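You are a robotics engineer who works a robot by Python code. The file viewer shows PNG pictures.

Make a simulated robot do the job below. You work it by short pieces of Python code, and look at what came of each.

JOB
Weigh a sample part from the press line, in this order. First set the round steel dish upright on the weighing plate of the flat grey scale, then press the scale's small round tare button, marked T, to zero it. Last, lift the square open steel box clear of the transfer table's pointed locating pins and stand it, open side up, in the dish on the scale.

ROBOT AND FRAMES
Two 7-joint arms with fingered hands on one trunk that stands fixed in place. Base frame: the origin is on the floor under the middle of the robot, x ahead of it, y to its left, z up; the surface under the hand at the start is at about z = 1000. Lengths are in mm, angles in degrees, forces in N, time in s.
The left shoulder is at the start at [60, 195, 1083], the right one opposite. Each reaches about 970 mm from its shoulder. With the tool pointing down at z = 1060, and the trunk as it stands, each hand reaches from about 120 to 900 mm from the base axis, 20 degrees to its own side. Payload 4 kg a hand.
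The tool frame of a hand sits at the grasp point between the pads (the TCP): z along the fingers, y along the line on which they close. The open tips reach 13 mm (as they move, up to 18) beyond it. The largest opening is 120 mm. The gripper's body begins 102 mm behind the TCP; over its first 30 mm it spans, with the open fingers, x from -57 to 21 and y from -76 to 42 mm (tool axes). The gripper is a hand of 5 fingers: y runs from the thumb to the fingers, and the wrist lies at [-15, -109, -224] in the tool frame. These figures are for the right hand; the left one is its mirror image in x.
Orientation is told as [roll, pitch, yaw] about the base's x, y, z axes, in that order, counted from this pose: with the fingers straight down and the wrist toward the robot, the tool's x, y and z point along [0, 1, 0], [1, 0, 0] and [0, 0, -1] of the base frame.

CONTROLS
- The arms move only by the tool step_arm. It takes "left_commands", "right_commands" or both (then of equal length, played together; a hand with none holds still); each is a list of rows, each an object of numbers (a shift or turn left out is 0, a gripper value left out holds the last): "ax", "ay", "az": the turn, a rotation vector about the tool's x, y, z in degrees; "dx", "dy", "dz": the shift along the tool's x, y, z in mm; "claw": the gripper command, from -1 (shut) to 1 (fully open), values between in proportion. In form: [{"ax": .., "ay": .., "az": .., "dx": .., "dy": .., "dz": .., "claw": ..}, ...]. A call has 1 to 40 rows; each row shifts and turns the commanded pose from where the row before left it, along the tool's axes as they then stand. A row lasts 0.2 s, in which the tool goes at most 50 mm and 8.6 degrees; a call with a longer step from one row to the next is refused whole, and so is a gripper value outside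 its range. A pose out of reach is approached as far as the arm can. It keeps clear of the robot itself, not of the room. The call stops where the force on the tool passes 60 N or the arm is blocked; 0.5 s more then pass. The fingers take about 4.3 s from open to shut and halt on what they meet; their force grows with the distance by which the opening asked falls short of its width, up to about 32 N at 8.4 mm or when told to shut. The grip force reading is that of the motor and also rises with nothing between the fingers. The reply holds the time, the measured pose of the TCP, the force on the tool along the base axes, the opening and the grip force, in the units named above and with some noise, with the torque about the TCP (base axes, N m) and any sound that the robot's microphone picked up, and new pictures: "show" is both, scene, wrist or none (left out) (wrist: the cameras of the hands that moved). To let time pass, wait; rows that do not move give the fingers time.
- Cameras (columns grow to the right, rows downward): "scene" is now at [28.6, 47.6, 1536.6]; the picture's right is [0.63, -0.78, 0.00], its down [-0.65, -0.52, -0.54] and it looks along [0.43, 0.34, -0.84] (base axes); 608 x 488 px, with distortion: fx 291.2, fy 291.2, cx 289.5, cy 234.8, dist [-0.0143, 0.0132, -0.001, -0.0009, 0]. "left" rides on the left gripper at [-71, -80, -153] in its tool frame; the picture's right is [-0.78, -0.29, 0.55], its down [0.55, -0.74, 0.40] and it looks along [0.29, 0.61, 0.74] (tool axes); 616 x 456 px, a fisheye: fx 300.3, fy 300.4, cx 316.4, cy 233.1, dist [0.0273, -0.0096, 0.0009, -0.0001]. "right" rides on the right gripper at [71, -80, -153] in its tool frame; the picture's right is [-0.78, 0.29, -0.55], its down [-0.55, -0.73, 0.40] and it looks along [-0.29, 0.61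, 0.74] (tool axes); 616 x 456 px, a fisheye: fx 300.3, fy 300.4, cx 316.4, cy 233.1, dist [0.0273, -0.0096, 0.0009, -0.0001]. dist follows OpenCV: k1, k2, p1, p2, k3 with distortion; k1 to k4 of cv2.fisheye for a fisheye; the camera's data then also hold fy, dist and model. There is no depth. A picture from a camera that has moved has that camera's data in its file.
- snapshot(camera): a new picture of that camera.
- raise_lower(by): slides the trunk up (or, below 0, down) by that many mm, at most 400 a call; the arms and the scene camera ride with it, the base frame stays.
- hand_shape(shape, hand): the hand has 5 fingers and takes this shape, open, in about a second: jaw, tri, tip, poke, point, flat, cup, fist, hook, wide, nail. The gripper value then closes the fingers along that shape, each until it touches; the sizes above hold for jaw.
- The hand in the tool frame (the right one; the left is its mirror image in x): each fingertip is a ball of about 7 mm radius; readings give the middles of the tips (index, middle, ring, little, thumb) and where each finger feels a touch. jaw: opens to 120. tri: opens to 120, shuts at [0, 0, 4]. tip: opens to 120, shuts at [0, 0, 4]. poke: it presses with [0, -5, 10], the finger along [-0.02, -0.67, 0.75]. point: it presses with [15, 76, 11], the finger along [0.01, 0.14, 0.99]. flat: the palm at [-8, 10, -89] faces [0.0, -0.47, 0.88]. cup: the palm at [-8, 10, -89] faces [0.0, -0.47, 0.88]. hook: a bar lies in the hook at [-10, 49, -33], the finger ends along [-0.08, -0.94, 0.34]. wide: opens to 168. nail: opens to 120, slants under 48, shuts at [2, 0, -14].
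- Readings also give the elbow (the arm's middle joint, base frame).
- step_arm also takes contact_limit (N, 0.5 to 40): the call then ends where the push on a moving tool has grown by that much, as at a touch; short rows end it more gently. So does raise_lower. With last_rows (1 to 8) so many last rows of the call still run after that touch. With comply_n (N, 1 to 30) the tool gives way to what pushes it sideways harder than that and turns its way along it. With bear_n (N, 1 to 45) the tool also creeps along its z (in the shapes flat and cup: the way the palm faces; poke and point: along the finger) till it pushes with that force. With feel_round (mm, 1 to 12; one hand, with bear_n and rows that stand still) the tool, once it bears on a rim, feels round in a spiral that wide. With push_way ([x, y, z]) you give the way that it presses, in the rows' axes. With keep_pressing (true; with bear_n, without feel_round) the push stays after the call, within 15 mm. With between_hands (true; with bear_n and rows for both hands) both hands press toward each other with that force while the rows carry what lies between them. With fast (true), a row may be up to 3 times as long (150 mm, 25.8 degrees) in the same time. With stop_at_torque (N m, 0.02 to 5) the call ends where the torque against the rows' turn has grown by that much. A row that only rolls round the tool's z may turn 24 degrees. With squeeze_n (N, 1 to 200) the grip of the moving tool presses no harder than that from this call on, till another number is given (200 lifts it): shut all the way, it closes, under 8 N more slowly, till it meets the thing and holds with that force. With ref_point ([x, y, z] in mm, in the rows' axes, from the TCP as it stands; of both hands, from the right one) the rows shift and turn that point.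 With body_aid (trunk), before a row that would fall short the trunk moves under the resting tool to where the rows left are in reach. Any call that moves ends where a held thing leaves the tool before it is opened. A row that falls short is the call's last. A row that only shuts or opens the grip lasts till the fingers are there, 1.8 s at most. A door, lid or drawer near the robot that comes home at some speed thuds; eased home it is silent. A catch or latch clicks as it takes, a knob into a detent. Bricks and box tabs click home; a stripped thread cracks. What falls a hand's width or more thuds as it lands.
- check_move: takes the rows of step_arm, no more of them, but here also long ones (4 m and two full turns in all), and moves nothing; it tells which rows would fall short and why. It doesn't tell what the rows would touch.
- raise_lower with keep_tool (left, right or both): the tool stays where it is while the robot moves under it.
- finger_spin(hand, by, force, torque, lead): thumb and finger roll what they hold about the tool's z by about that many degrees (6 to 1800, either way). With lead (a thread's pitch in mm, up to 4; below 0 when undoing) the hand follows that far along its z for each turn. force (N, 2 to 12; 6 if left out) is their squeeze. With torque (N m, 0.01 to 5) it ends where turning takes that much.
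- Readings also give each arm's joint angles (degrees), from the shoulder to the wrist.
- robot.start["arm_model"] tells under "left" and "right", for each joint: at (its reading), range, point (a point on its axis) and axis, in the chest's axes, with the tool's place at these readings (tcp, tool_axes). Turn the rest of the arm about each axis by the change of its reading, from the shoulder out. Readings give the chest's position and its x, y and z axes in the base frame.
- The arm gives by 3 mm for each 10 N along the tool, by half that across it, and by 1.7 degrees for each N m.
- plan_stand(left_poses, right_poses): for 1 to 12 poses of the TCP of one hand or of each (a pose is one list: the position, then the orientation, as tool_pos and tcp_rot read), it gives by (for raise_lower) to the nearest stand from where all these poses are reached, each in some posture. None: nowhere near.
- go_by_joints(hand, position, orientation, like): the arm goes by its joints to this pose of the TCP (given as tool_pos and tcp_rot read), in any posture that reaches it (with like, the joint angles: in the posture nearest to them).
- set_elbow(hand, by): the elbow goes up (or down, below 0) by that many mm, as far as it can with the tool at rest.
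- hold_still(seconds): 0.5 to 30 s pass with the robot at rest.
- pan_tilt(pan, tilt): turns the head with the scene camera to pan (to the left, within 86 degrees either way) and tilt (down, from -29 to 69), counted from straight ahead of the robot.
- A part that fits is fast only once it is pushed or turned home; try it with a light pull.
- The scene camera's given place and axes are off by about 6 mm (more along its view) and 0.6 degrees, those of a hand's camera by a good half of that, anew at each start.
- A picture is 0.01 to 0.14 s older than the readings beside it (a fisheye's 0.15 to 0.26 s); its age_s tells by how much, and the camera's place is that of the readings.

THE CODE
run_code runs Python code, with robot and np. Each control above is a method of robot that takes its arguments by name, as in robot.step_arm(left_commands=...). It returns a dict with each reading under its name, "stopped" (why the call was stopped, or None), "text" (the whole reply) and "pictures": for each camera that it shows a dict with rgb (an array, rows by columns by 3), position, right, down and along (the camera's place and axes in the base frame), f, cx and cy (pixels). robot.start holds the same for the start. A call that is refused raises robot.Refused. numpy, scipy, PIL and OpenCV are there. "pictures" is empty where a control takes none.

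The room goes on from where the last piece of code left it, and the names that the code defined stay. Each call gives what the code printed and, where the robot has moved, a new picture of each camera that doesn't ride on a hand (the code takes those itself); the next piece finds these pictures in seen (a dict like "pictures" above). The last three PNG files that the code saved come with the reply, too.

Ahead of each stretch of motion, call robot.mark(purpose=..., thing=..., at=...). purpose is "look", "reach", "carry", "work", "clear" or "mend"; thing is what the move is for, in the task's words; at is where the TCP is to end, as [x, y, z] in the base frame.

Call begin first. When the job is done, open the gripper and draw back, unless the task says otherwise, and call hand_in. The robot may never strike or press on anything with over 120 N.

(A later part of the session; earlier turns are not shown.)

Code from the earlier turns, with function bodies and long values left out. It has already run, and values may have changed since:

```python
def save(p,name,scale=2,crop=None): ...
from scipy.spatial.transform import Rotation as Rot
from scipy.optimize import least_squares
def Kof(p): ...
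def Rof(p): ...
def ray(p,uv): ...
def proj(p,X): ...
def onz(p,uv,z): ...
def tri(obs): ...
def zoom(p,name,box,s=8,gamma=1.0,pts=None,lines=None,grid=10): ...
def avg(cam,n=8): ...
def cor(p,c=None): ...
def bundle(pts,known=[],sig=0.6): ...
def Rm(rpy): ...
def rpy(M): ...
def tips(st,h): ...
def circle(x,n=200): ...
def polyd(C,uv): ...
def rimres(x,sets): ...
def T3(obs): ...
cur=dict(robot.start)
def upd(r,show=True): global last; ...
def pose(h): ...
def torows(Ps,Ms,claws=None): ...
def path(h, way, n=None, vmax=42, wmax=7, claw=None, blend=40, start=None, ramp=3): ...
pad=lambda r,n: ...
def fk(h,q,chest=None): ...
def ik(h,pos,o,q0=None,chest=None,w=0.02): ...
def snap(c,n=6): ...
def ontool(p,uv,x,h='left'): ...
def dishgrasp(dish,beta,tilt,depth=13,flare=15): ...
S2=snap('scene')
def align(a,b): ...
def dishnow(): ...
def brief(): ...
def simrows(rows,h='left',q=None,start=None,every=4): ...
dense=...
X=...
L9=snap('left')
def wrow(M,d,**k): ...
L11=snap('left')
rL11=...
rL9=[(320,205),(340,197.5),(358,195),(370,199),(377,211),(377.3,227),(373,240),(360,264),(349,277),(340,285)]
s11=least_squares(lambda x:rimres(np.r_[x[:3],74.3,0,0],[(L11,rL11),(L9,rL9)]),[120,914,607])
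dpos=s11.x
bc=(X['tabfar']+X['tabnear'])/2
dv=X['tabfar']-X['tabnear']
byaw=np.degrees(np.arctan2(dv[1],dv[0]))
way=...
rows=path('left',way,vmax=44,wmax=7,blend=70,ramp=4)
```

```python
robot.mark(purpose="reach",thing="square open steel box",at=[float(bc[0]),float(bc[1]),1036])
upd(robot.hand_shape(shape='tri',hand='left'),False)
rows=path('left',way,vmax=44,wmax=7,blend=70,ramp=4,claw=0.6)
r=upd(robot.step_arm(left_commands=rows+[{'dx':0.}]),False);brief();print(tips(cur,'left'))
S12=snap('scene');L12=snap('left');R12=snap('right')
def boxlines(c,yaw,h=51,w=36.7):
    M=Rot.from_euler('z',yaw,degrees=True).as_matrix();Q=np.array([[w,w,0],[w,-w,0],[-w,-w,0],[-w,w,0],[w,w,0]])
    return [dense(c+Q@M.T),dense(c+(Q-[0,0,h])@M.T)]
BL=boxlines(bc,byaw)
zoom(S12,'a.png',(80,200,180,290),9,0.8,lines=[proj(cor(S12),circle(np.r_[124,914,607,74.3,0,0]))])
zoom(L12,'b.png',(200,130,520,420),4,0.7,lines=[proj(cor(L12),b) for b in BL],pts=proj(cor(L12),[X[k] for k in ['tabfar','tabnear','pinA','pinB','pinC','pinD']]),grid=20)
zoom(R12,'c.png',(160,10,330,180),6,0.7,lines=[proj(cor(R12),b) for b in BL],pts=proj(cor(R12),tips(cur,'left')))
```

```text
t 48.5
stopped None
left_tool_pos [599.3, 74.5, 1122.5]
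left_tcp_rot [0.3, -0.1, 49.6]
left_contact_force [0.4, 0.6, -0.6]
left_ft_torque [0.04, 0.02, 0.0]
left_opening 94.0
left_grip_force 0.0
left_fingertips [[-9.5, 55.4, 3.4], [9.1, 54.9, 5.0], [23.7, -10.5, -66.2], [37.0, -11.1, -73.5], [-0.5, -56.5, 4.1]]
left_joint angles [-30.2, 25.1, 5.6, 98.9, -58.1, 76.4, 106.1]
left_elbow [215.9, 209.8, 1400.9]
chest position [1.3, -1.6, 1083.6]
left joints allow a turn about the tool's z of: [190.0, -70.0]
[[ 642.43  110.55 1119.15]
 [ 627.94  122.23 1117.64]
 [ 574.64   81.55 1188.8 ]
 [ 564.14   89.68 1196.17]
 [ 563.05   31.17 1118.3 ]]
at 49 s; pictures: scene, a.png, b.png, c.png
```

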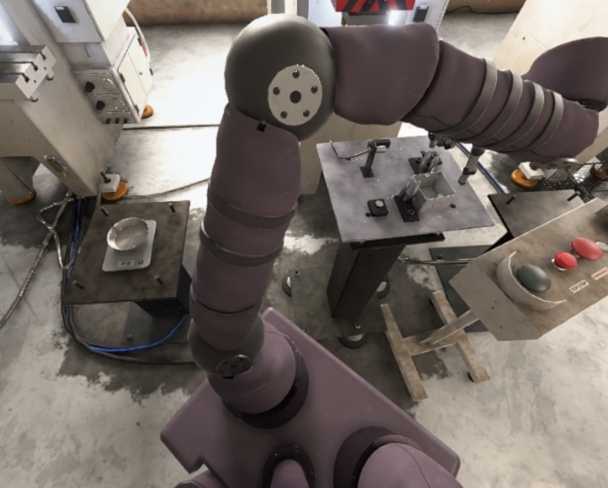

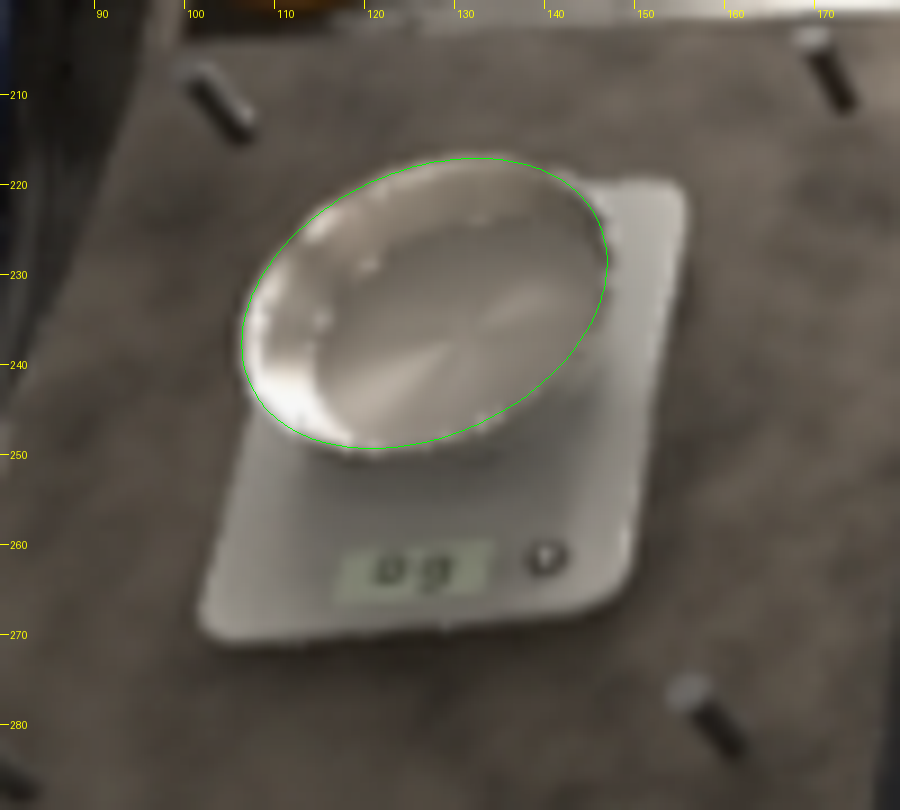

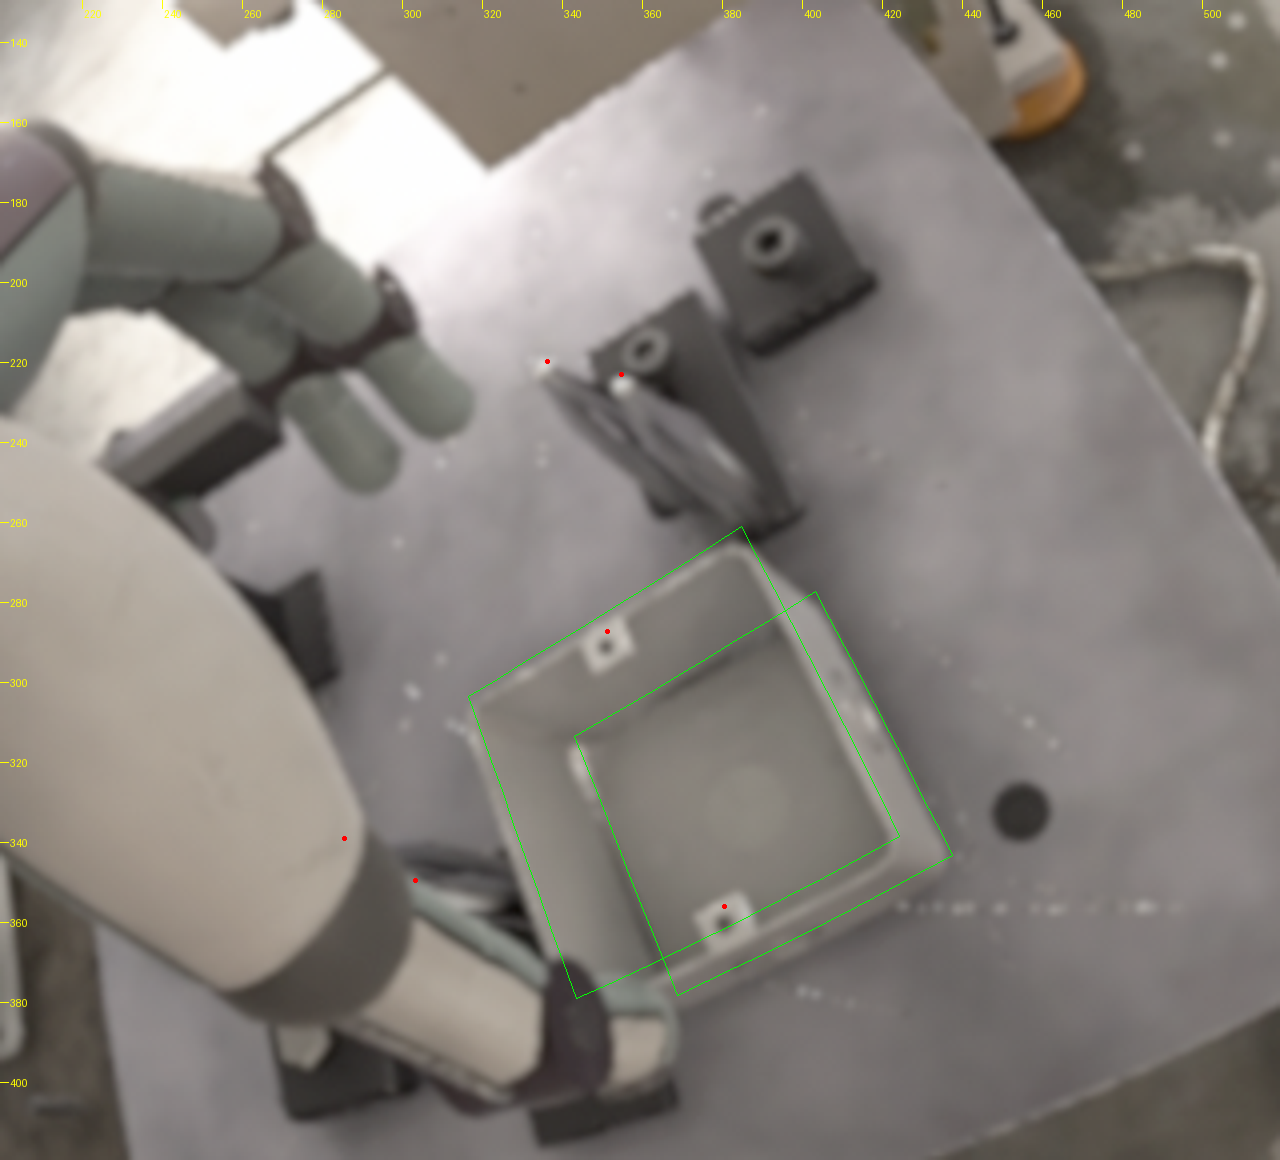

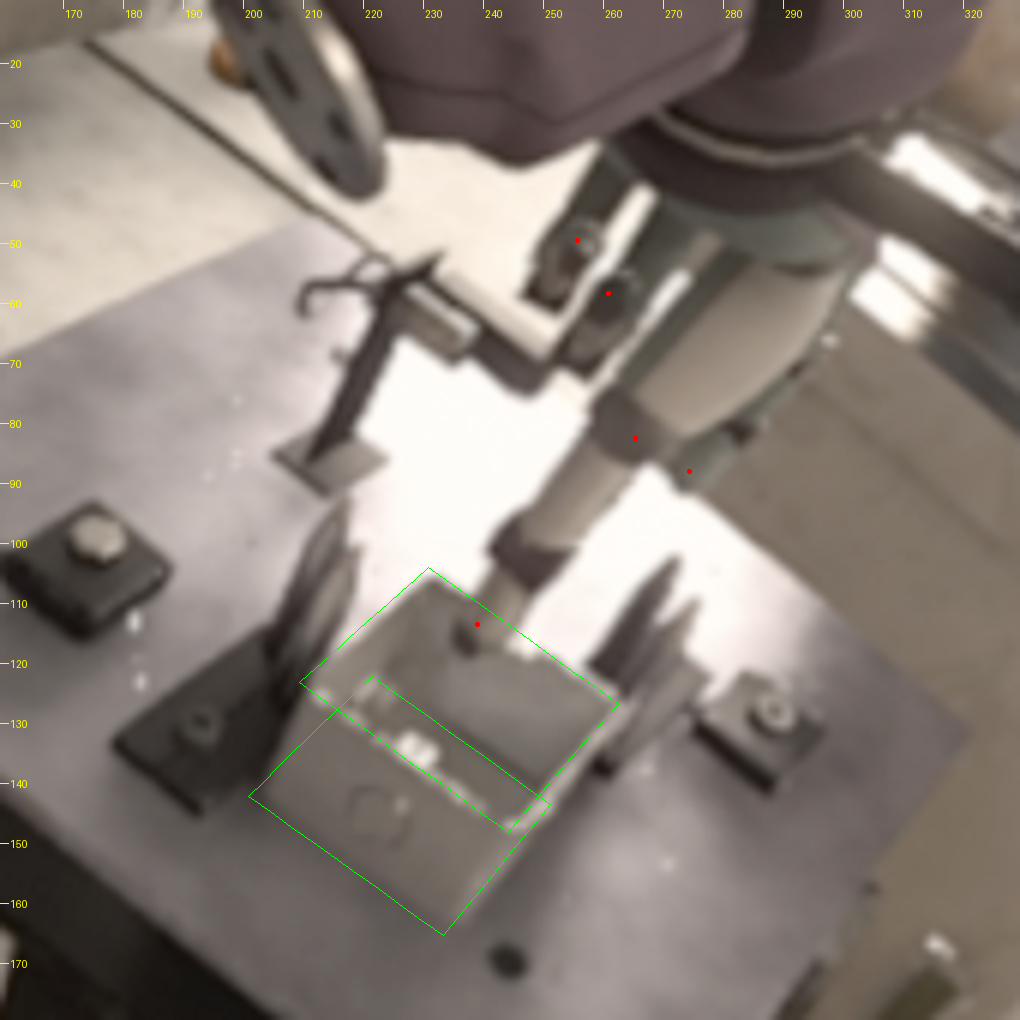

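```python
tb=onz(cor(L12),[(350.8,291),(380.5,360)],1049.5);print(tb,tb.mean(0),np.degrees(np.arctan2(*(tb[0]-tb[1])[[1,0]])))
bc2=0.7*tb.mean(0)+0.3*bc
Mb=Rm([0,0,49.5]);gb=np.r_[bc2[:2],1036.5]+1.0*Mb[:,0]
robot.mark(purpose="reach",thing="square open steel box",at=[float(v) for v in gb])
rows=path('left',[(gb+[0,0,55],Mb),(gb,Mb)],vmax=15,blend=15,ramp=2)
r=upd(robot.step_arm(left_commands=rows+[{'dx':0.}]),False);brief();print(tips(cur,'left'))
L13=snap('left');R13=snap('right');BL=boxlines(bc2,49.5)
zoom(L13,'b.png',(200,130,520,440),3,0.7,lines=[proj(cor(L13),b) for b in BL],pts=proj(cor(L13),tips(cur,'left')),grid=20)
zoom(R13,'c.png',(160,40,330,190),6,0.7,pts=proj(cor(R13),tips(cur,'left')))
```

```text
[[ 613.03   98.31 1049.5 ]
 [ 570.98   48.26 1049.5 ]] [ 592.01   73.28 1049.5 ] 49.96180194640521
t 50.5
stopped None
left_tool_pos [592.0, 75.4, 1034.7]
left_tcp_rot [-0.2, 0.1, 49.6]
left_contact_force [-1.2, -0.2, 0.2]
left_ft_torque [-0.01, 0.01, 0.02]
left_opening 94.0
left_grip_force 0.0
left_fingertips [[-9.5, 55.4, 3.4], [9.1, 54.9, 5.0], [23.7, -10.5, -66.2], [37.0, -11.1, -73.5], [-0.5, -56.5, 4.1]]
left_joint angles [-29.1, 27.5, 2.9, 109.7, -63.0, 66.5, 116.7]
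left_elbow [229.4, 203.5, 1392.2]
chest position [1.4, -1.5, 1083.6]
left joints allow a turn about the tool's z of: [220.0, -100.0]
[[ 635.15  111.42 1031.24]
 [ 620.66  123.09 1029.57]
 [ 567.05   83.   1100.84]
 [ 556.52   91.19 1108.09]
 [ 555.77   32.03 1030.7 ]]
at 50 s; pictures: scene, b.png, c.png
```

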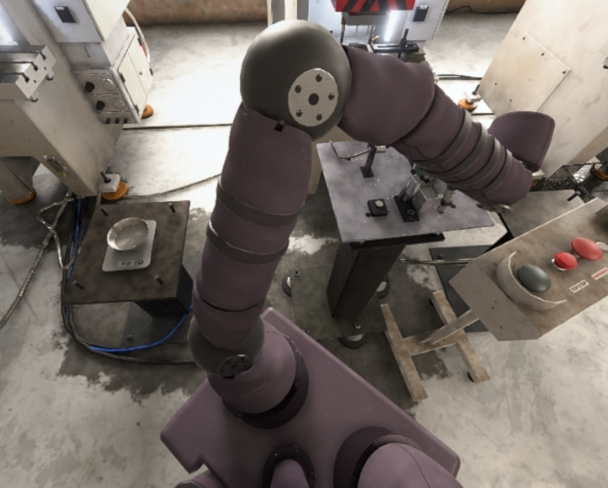

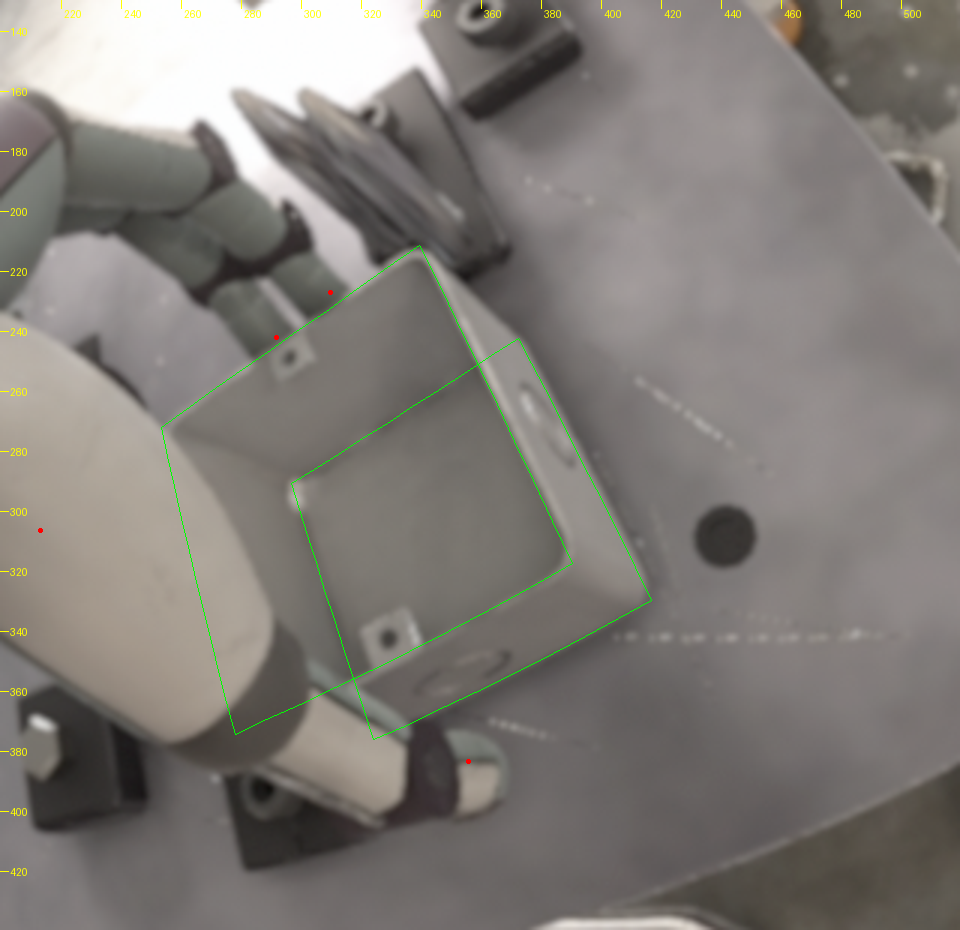

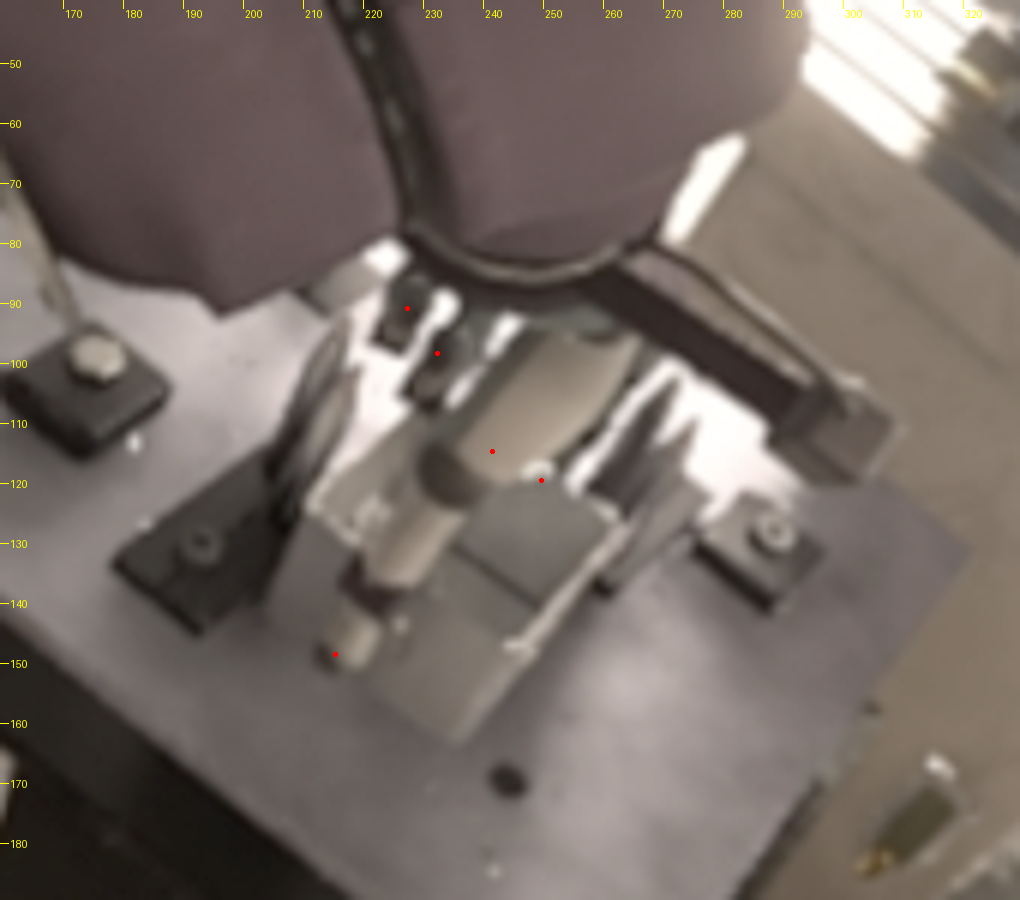

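```python
r=upd(robot.step_arm(left_commands=[{'dz':-2.,'claw':-1},{'claw':-1},{'claw':-1},{'claw':-1}],squeeze_n=24),False);brief()
L14=snap('left');R14=snap('right')
zoom(L14,'b.png',(200,130,520,440),3,0.7,lines=[proj(cor(L14),b) for b in BL],pts=proj(cor(L14),tips(cur,'left')),grid=20)
zoom(R14,'c.png',(160,40,330,190),6,0.7,pts=proj(cor(R14),tips(cur,'left')))
```

```text
t 51.8
stopped None
left_tool_pos [591.7, 75.6, 1035.2]
left_tcp_rot [-0.2, 0.1, 49.7]
left_contact_force [-0.4, -0.1, -0.4]
left_mean force [0.06, 0.22, 0.05]
left_ft_torque [-0.01, 0.0, 0.04]
left_opening 71.0
left_grip_force 23.8
left_fingertips [[-8.8, 43.3, 4.4], [8.7, 43.0, 5.4], [23.2, -10.3, -67.9], [37.3, -10.4, -75.0], [-0.1, -42.0, 3.9]]
left_touch [[-9.1, 37.6, 4.0], [9.3, 37.3, 4.6], None, None, [-0.1, -37.2, 4.1]]
left_joint angles [-29.2, 27.4, 3.0, 109.7, -62.9, 66.7, 116.6]
left_elbow [229.4, 203.5, 1392.2]
chest position [1.3, -1.5, 1083.6]
left joints allow a turn about the tool's z of: [220.0, -100.0]
at 52 s; pictures: scene, b.png, c.png
```

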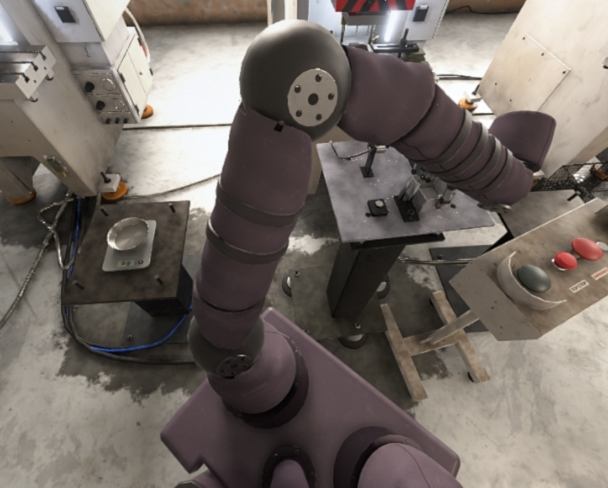

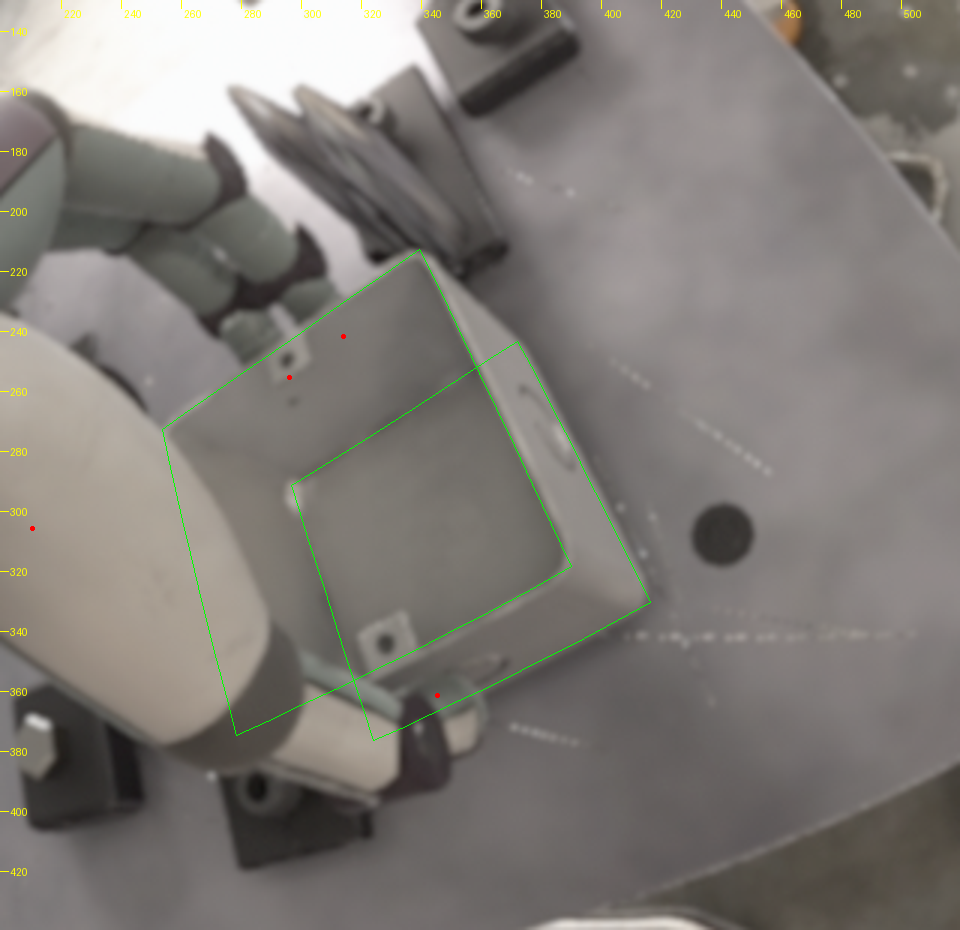

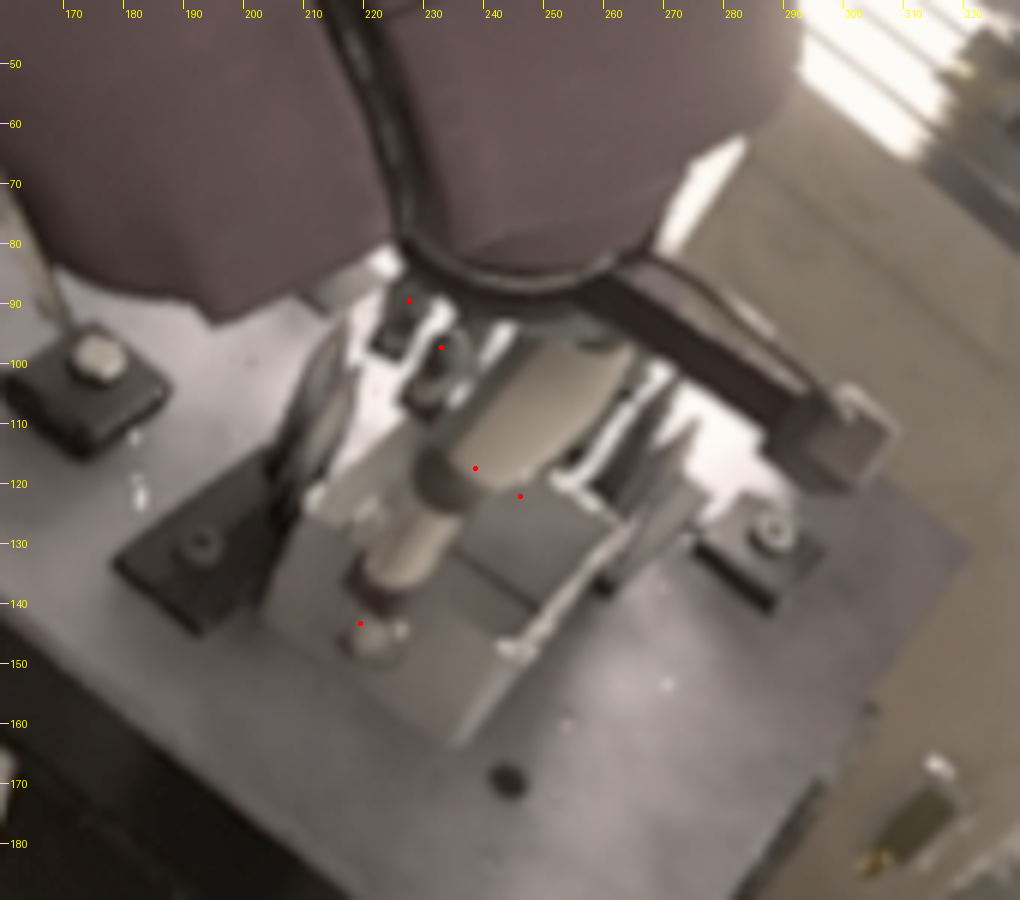

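```python
p,M=pose('left');bt=M.T@(bc2-p);print(bt)
robot.mark(purpose="carry",thing="square open steel box",at=[124,914,613])
r=upd(robot.step_arm(left_commands=path('left',[(p+[0,0,125],M)],vmax=20,ramp=3,claw=-1)+[{'dx':0.}]*2),False);brief()
L15=snap('left');R15=snap('right')
p,M=pose('left');BL=boxlines(p+M@bt,cur['left_tcp_rot'][2])
zoom(L15,'b.png',(200,130,520,440),3,0.7,lines=[proj(cor(L15),b) for b in BL],grid=20)
zoom(R15,'c.png',(160,40,330,190),6,0.7,lines=[proj(cor(R15),b) for b in BL])
way=[([585,170,1200],[0,0,44]),([530,520,1175],[0,0,22]),([330,790,990],[0,0,32]),([130,908,790],[0,0,58]),([124,914,740],[0,0,62]),([124,914,675],[0,0,62])]
rows=path('left',way,vmax=40,wmax=7,blend=70,ramp=4,claw=-1);print(len(rows))
simrows(rows,every=4)
print(robot.check_move(left_commands=rows)['text'])
```

```text
[ -2.27  -0.77 -14.34]
t 54.3
stopped None
left_tool_pos [591.1, 75.5, 1162.0]
left_tcp_rot [-0.2, 0.1, 49.6]
left_contact_force [0.7, -0.4, -0.6]
left_mean force [-0.48, -0.07, -0.93]
left_ft_torque [0.03, 0.02, -0.01]
left_opening 67.2
left_grip_force 23.8
left_fingertips [[-8.6, 43.4, 5.4], [7.9, 42.8, 4.8], [23.8, -6.2, -79.5], [37.4, -7.1, -85.0], [-0.9, -41.0, 3.9]]
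left_touch [[-8.9, 38.9, 4.4], [7.8, 37.6, 4.3], None, None, [-0.9, -35.9, 4.0]]
left_joint angles [-32.0, 23.1, 5.5, 95.5, -56.2, 80.1, 102.5]
left_elbow [205.7, 212.3, 1405.4]
chest position [1.4, -1.5, 1083.6]
left joints allow a turn about the tool's z of: [180.0, -60.0]
36
3 [ 586.  149. 1188.] [-27.  15.   4.  99. -57.  75.  92.] 0.0 [ 171.  249. 1416.]
7 [ 564.  303. 1191.] [-17.   1.  -4. 107. -54.  59.  67.] 0.0 [ 104.  302. 1418.]
11 [ 540.  458. 1179.] [ -7.  -2. -16. 100. -38.  46.  30.] 0.0 [  85.  319. 1414.]
15 [ 480.  587. 1129.] [  3.   1. -27.  94. -15.  39.  -3.] 0.0 [  96.  330. 1409.]
19 [ 398.  698. 1053.] [ 23.   9. -30.  87.  14.  37. -36.] 0.0 [ 134.  358. 1388.]
23 [311. 798. 971.] [ 48.  22. -25.  74.  36.  40. -57.] 0.0 [ 157.  424. 1334.]
27 [209. 861. 869.] [ 65.  34. -22.  68.  49.  36. -64.] 0.0 [ 142.  482. 1270.]
31 [130. 910. 752.] [ 77.  50. -19.  54.  55.  31. -62.] 0.0 [ 117.  531. 1171.]
35 [124. 914. 675.] [ 79.  60. -17.  46.  57.  28. -62.] 0.0 [ 110.  542. 1108.]
max step 11.194950178957885
every row is in reach
left fingertips at the last pose, as now bent (base frame): [[150.0, 946.0, 667.0], [135.0, 954.0, 667.0], [98.0, 919.0, 751.0], [85.0, 924.0, 756.0], [104.0, 876.0, 669.0]]
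at 54 s; pictures: scene, b.png, c.png
```

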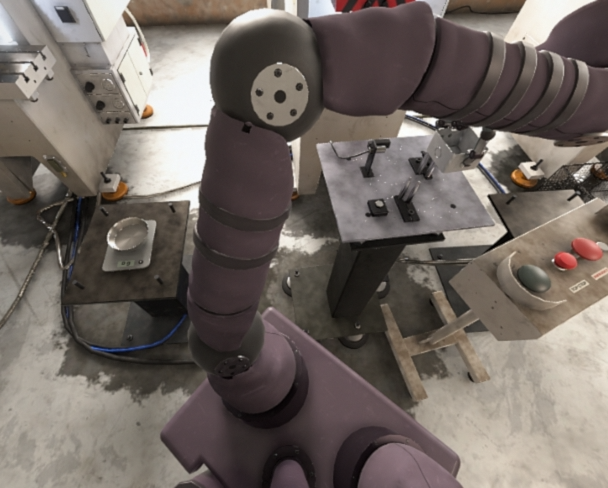

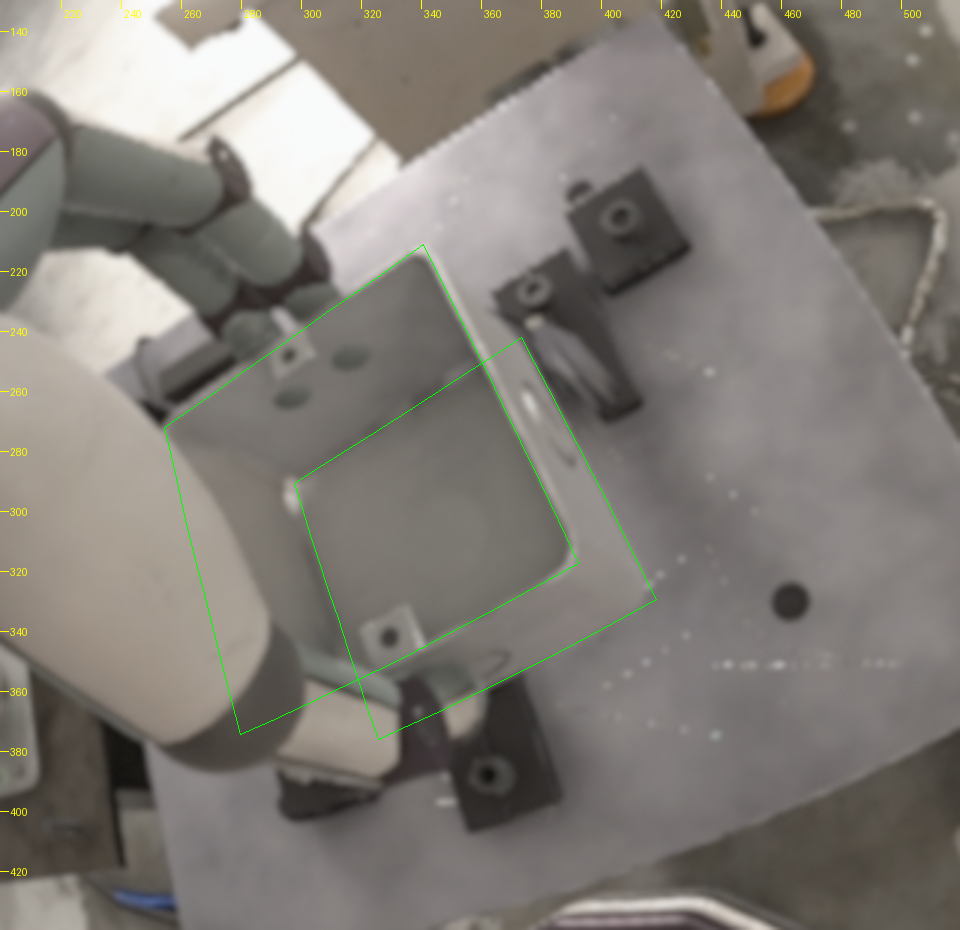

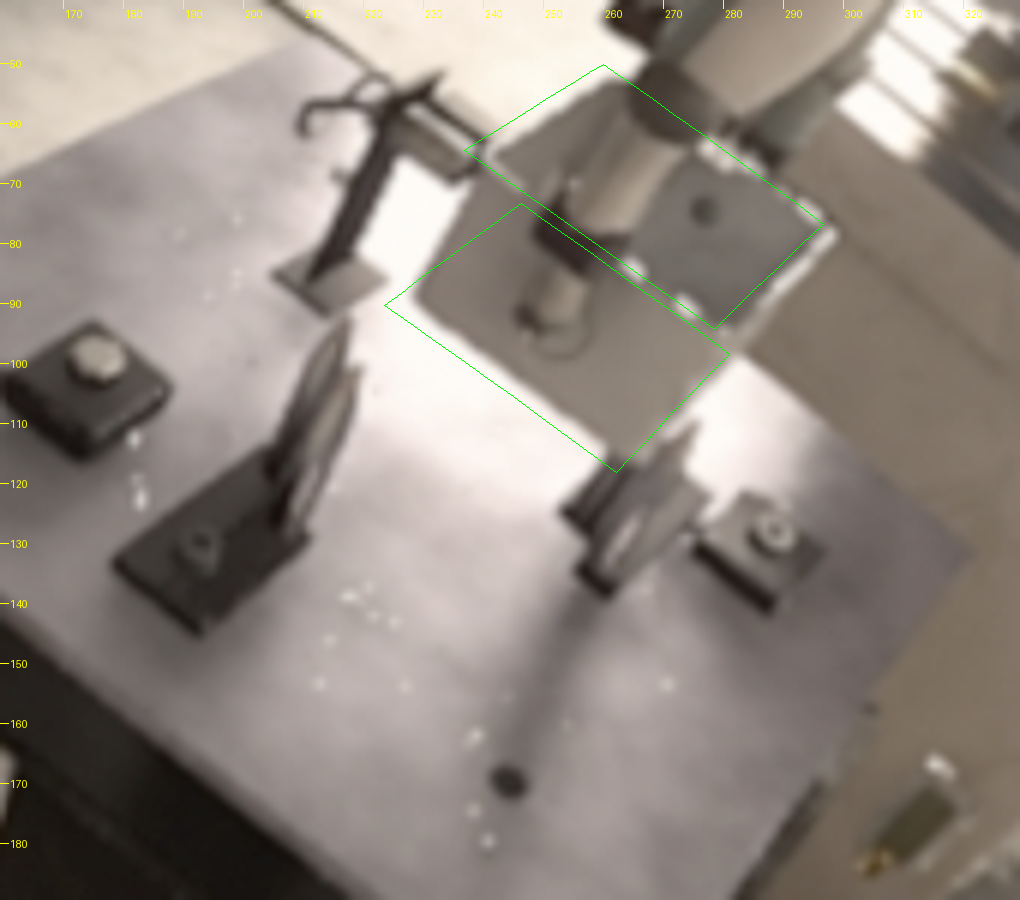

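```python
robot.mark(purpose="carry",thing="square open steel box",at=[124,914,613])
r=upd(robot.step_arm(left_commands=rows+[{'dx':0.}]*2),False);brief()
L16=snap('left');R16=snap('right')
p,M=pose('left');BL=boxlines(p+M@bt,cur['left_tcp_rot'][2]);C=circle(np.r_[124,914,607,74.3,0,0])
zoom(L16,'b.png',(200,150,520,456),3,0.7,lines=[proj(cor(L16),b) for b in BL+[C]],grid=20)
zoom(R16,'c.png',(20,0,120,90),8,0.7,lines=[proj(cor(R16),b) for b in BL+[C]])
```

```text
t 62.8
stopped None
left_tool_pos [123.3, 913.7, 673.7]
left_tcp_rot [-0.1, -0.1, 62.2]
left_contact_force [0.3, -0.1, -1.0]
left_mean force [-0.11, -0.16, -1.35]
left_ft_torque [-0.03, -0.02, -0.01]
left_opening 67.2
left_grip_force 24.4
left_fingertips [[-9.1, 41.5, 3.9], [9.3, 42.9, 4.3], [23.8, -6.2, -79.5], [37.4, -7.1, -85.0], [-0.3, -42.5, 4.4]]
left_touch [[-8.7, 38.3, 3.7], [9.5, 38.2, 4.4], None, None, [0.2, -37.1, 3.9]]
left_joint angles [78.3, 59.9, -19.8, 48.1, 61.9, 28.2, -65.5]
left_elbow [114.6, 545.7, 1115.9]
chest position [0.3, 0.9, 1083.2]
left joints allow a turn about the tool's z of: [30.0, -90.0]
at 63 s; pictures: scene, b.png, c.png
```

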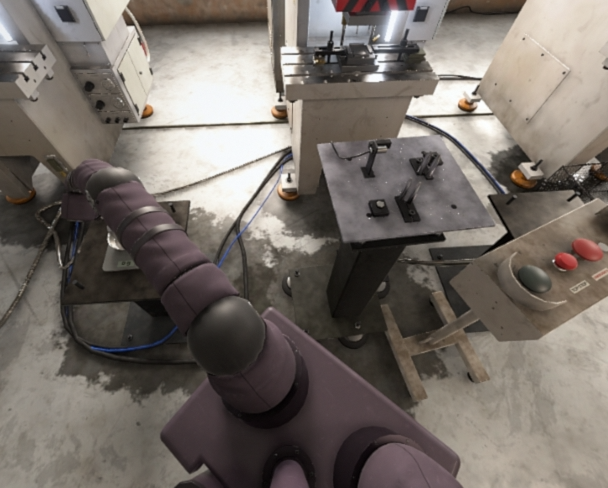

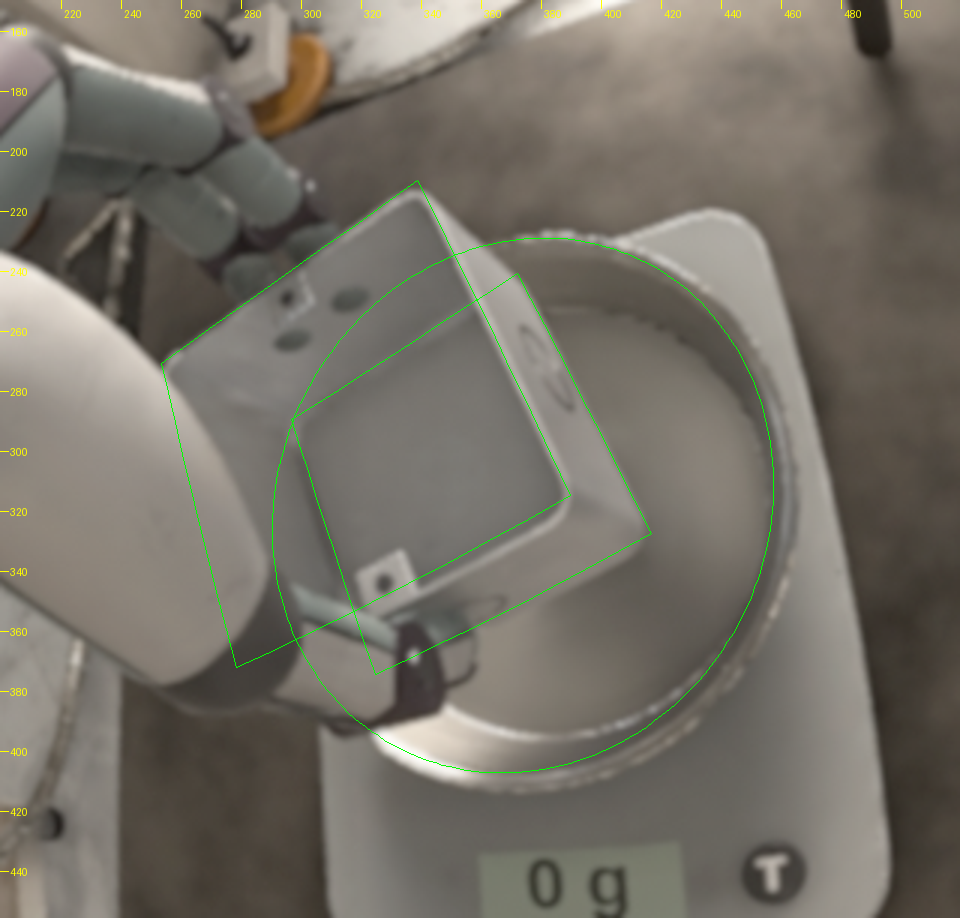

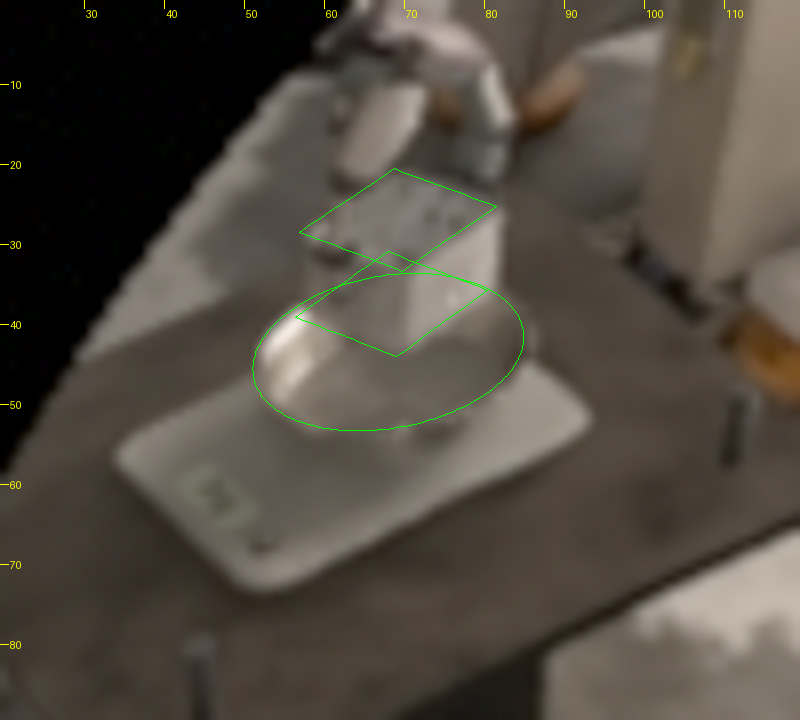

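```python
rL16=[(365,230),(390,228),(420,236),(447,260),(461,295),(463,325),(457,352),(438,386),(415,402),(390,410.5),(360,411.5),(335,404)]
s16=least_squares(lambda x:rimres(np.r_[x[:3],74.5,0,0],[(L11,rL11),(L9,rL9),(L16,rL16)]),[124,914,607]);print(s16.x,np.std(s16.fun))
Mf=Rm([0,0,62])
r=upd(robot.step_arm(left_commands=path('left',[([125,912,624],Mf)],vmax=13,ramp=2,claw=-1)),False)
p,M=pose('left')
r=upd(robot.step_arm(left_commands=[{'dz':1.5}]*14,contact_limit=2.5),False);brief()
L17=snap('left');R17=snap('right')
zoom(L17,'b.png',(200,150,520,456),3,0.7,grid=20)
zoom(R17,'c.png',(20,0,120,90),8,0.7)
```

```text
[124.27 907.73 611.92] 1.0205299655313886
t 66.3
stopped stopped in row 7 (left hand): the force on the tool changed by as much as was asked; the commanded pose now lies on the row's line, as far along as the tool got
left_tool_pos [122.7, 909.9, 617.2]
left_tcp_rot [0.0, 0.0, 62.2]
left_contact_force [0.0, -0.3, -0.7]
left_ft_torque [-0.05, 0.02, -0.03]
left_opening 66.7
left_grip_force 23.7
left_fingertips [[-9.1, 41.5, 3.9], [9.3, 42.9, 4.3], [23.8, -6.2, -79.5], [37.4, -7.1, -85.0], [-0.8, -40.6, 3.3]]
left_touch [[-8.6, 38.3, 4.2], [8.5, 38.1, 4.7], None, None, [0.3, -36.8, 4.6]]
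left_joint angles [80.1, 67.7, -17.9, 41.1, 61.7, 26.5, -65.5]
left_elbow [108.4, 545.0, 1062.8]
chest position [0.3, 0.8, 1083.2]
left joints allow a turn about the tool's z of: [20.0, -80.0]
stopped in row 7 (left hand): the force on the tool changed by as much as was asked; the commanded pose now lies on the row's line, as far along as the tool got
at 66 s; pictures: scene, b.png, c.png
```

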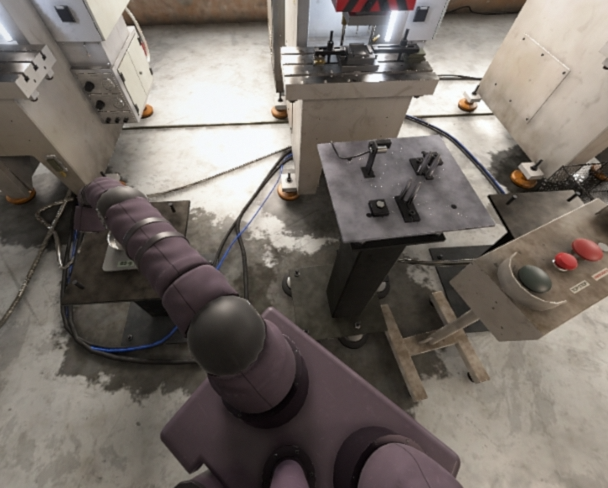

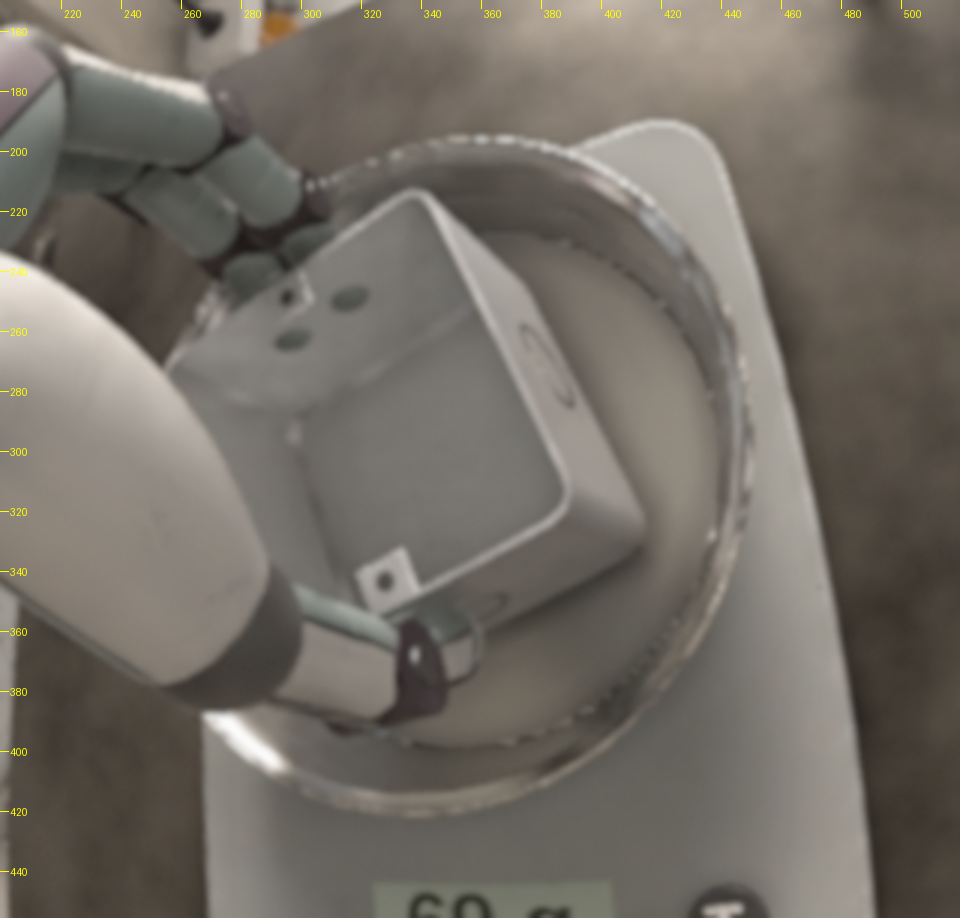

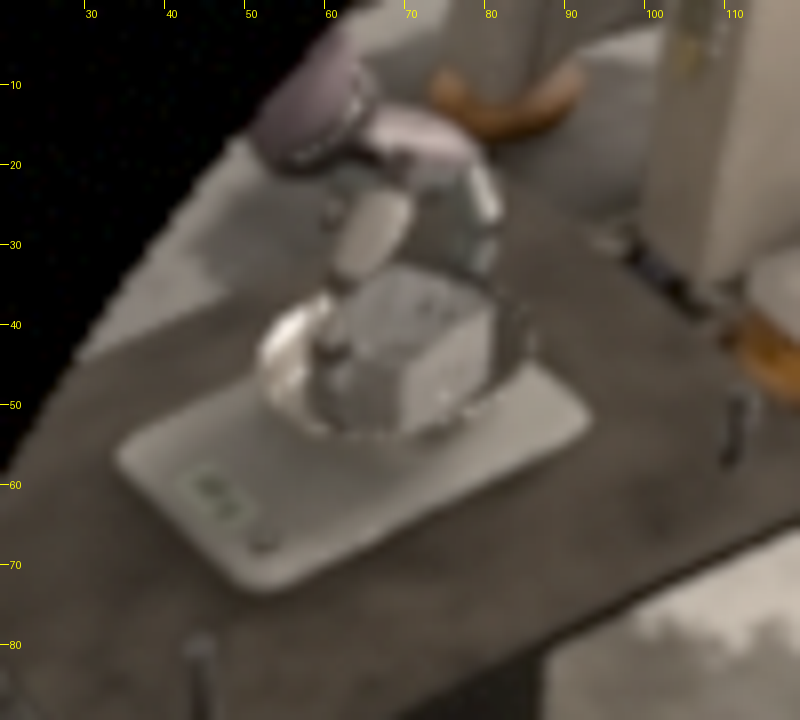

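```python
p,M=pose('left')
end=[110,830,830]
robot.mark(purpose="clear",thing="square open steel box",at=end)
rows=[{'claw':0.5},{'claw':0.5}]+path('left',[(p+[0,0,85],M),(end,Rm([0,-5,58]))],vmax=28,blend=35,ramp=3)
r=upd(robot.step_arm(left_commands=rows+[{'dx':0.}]*2),False);brief()
L18=snap('left');R18=snap('right');S18=snap('scene')
zoom(L18,'a.png',(0,0,616,456),2,0.8,grid=0)
zoom(L18,'b.png',(330,220,520,430),5,0.7,grid=20)
zoom(R18,'c.png',(20,0,120,90),8,0.7)
```

```text
t 70.2
stopped None
left_tool_pos [110.5, 831.3, 833.2]
left_tcp_rot [0.0, -5.0, 57.8]
left_contact_force [0.2, 1.0, -0.3]
left_mean force [0.13, -0.18, 0.55]
left_ft_torque [0.01, -0.02, -0.01]
left_opening 92.3
left_grip_force 0.1
left_fingertips [[-8.2, 53.9, 4.5], [9.6, 52.1, 4.2], [24.2, -10.0, -66.6], [37.0, -10.8, -73.2], [-0.1, -52.9, 3.6]]
left_joint angles [82.7, 27.7, -10.8, 83.6, 69.3, 27.5, -88.8]
left_elbow [77.4, 480.4, 1292.0]
chest position [0.1, 0.5, 1083.2]
left joints allow a turn about the tool's z of: [100.0, -170.0]
at 70 s; pictures: scene, a.png, b.png, c.png
```

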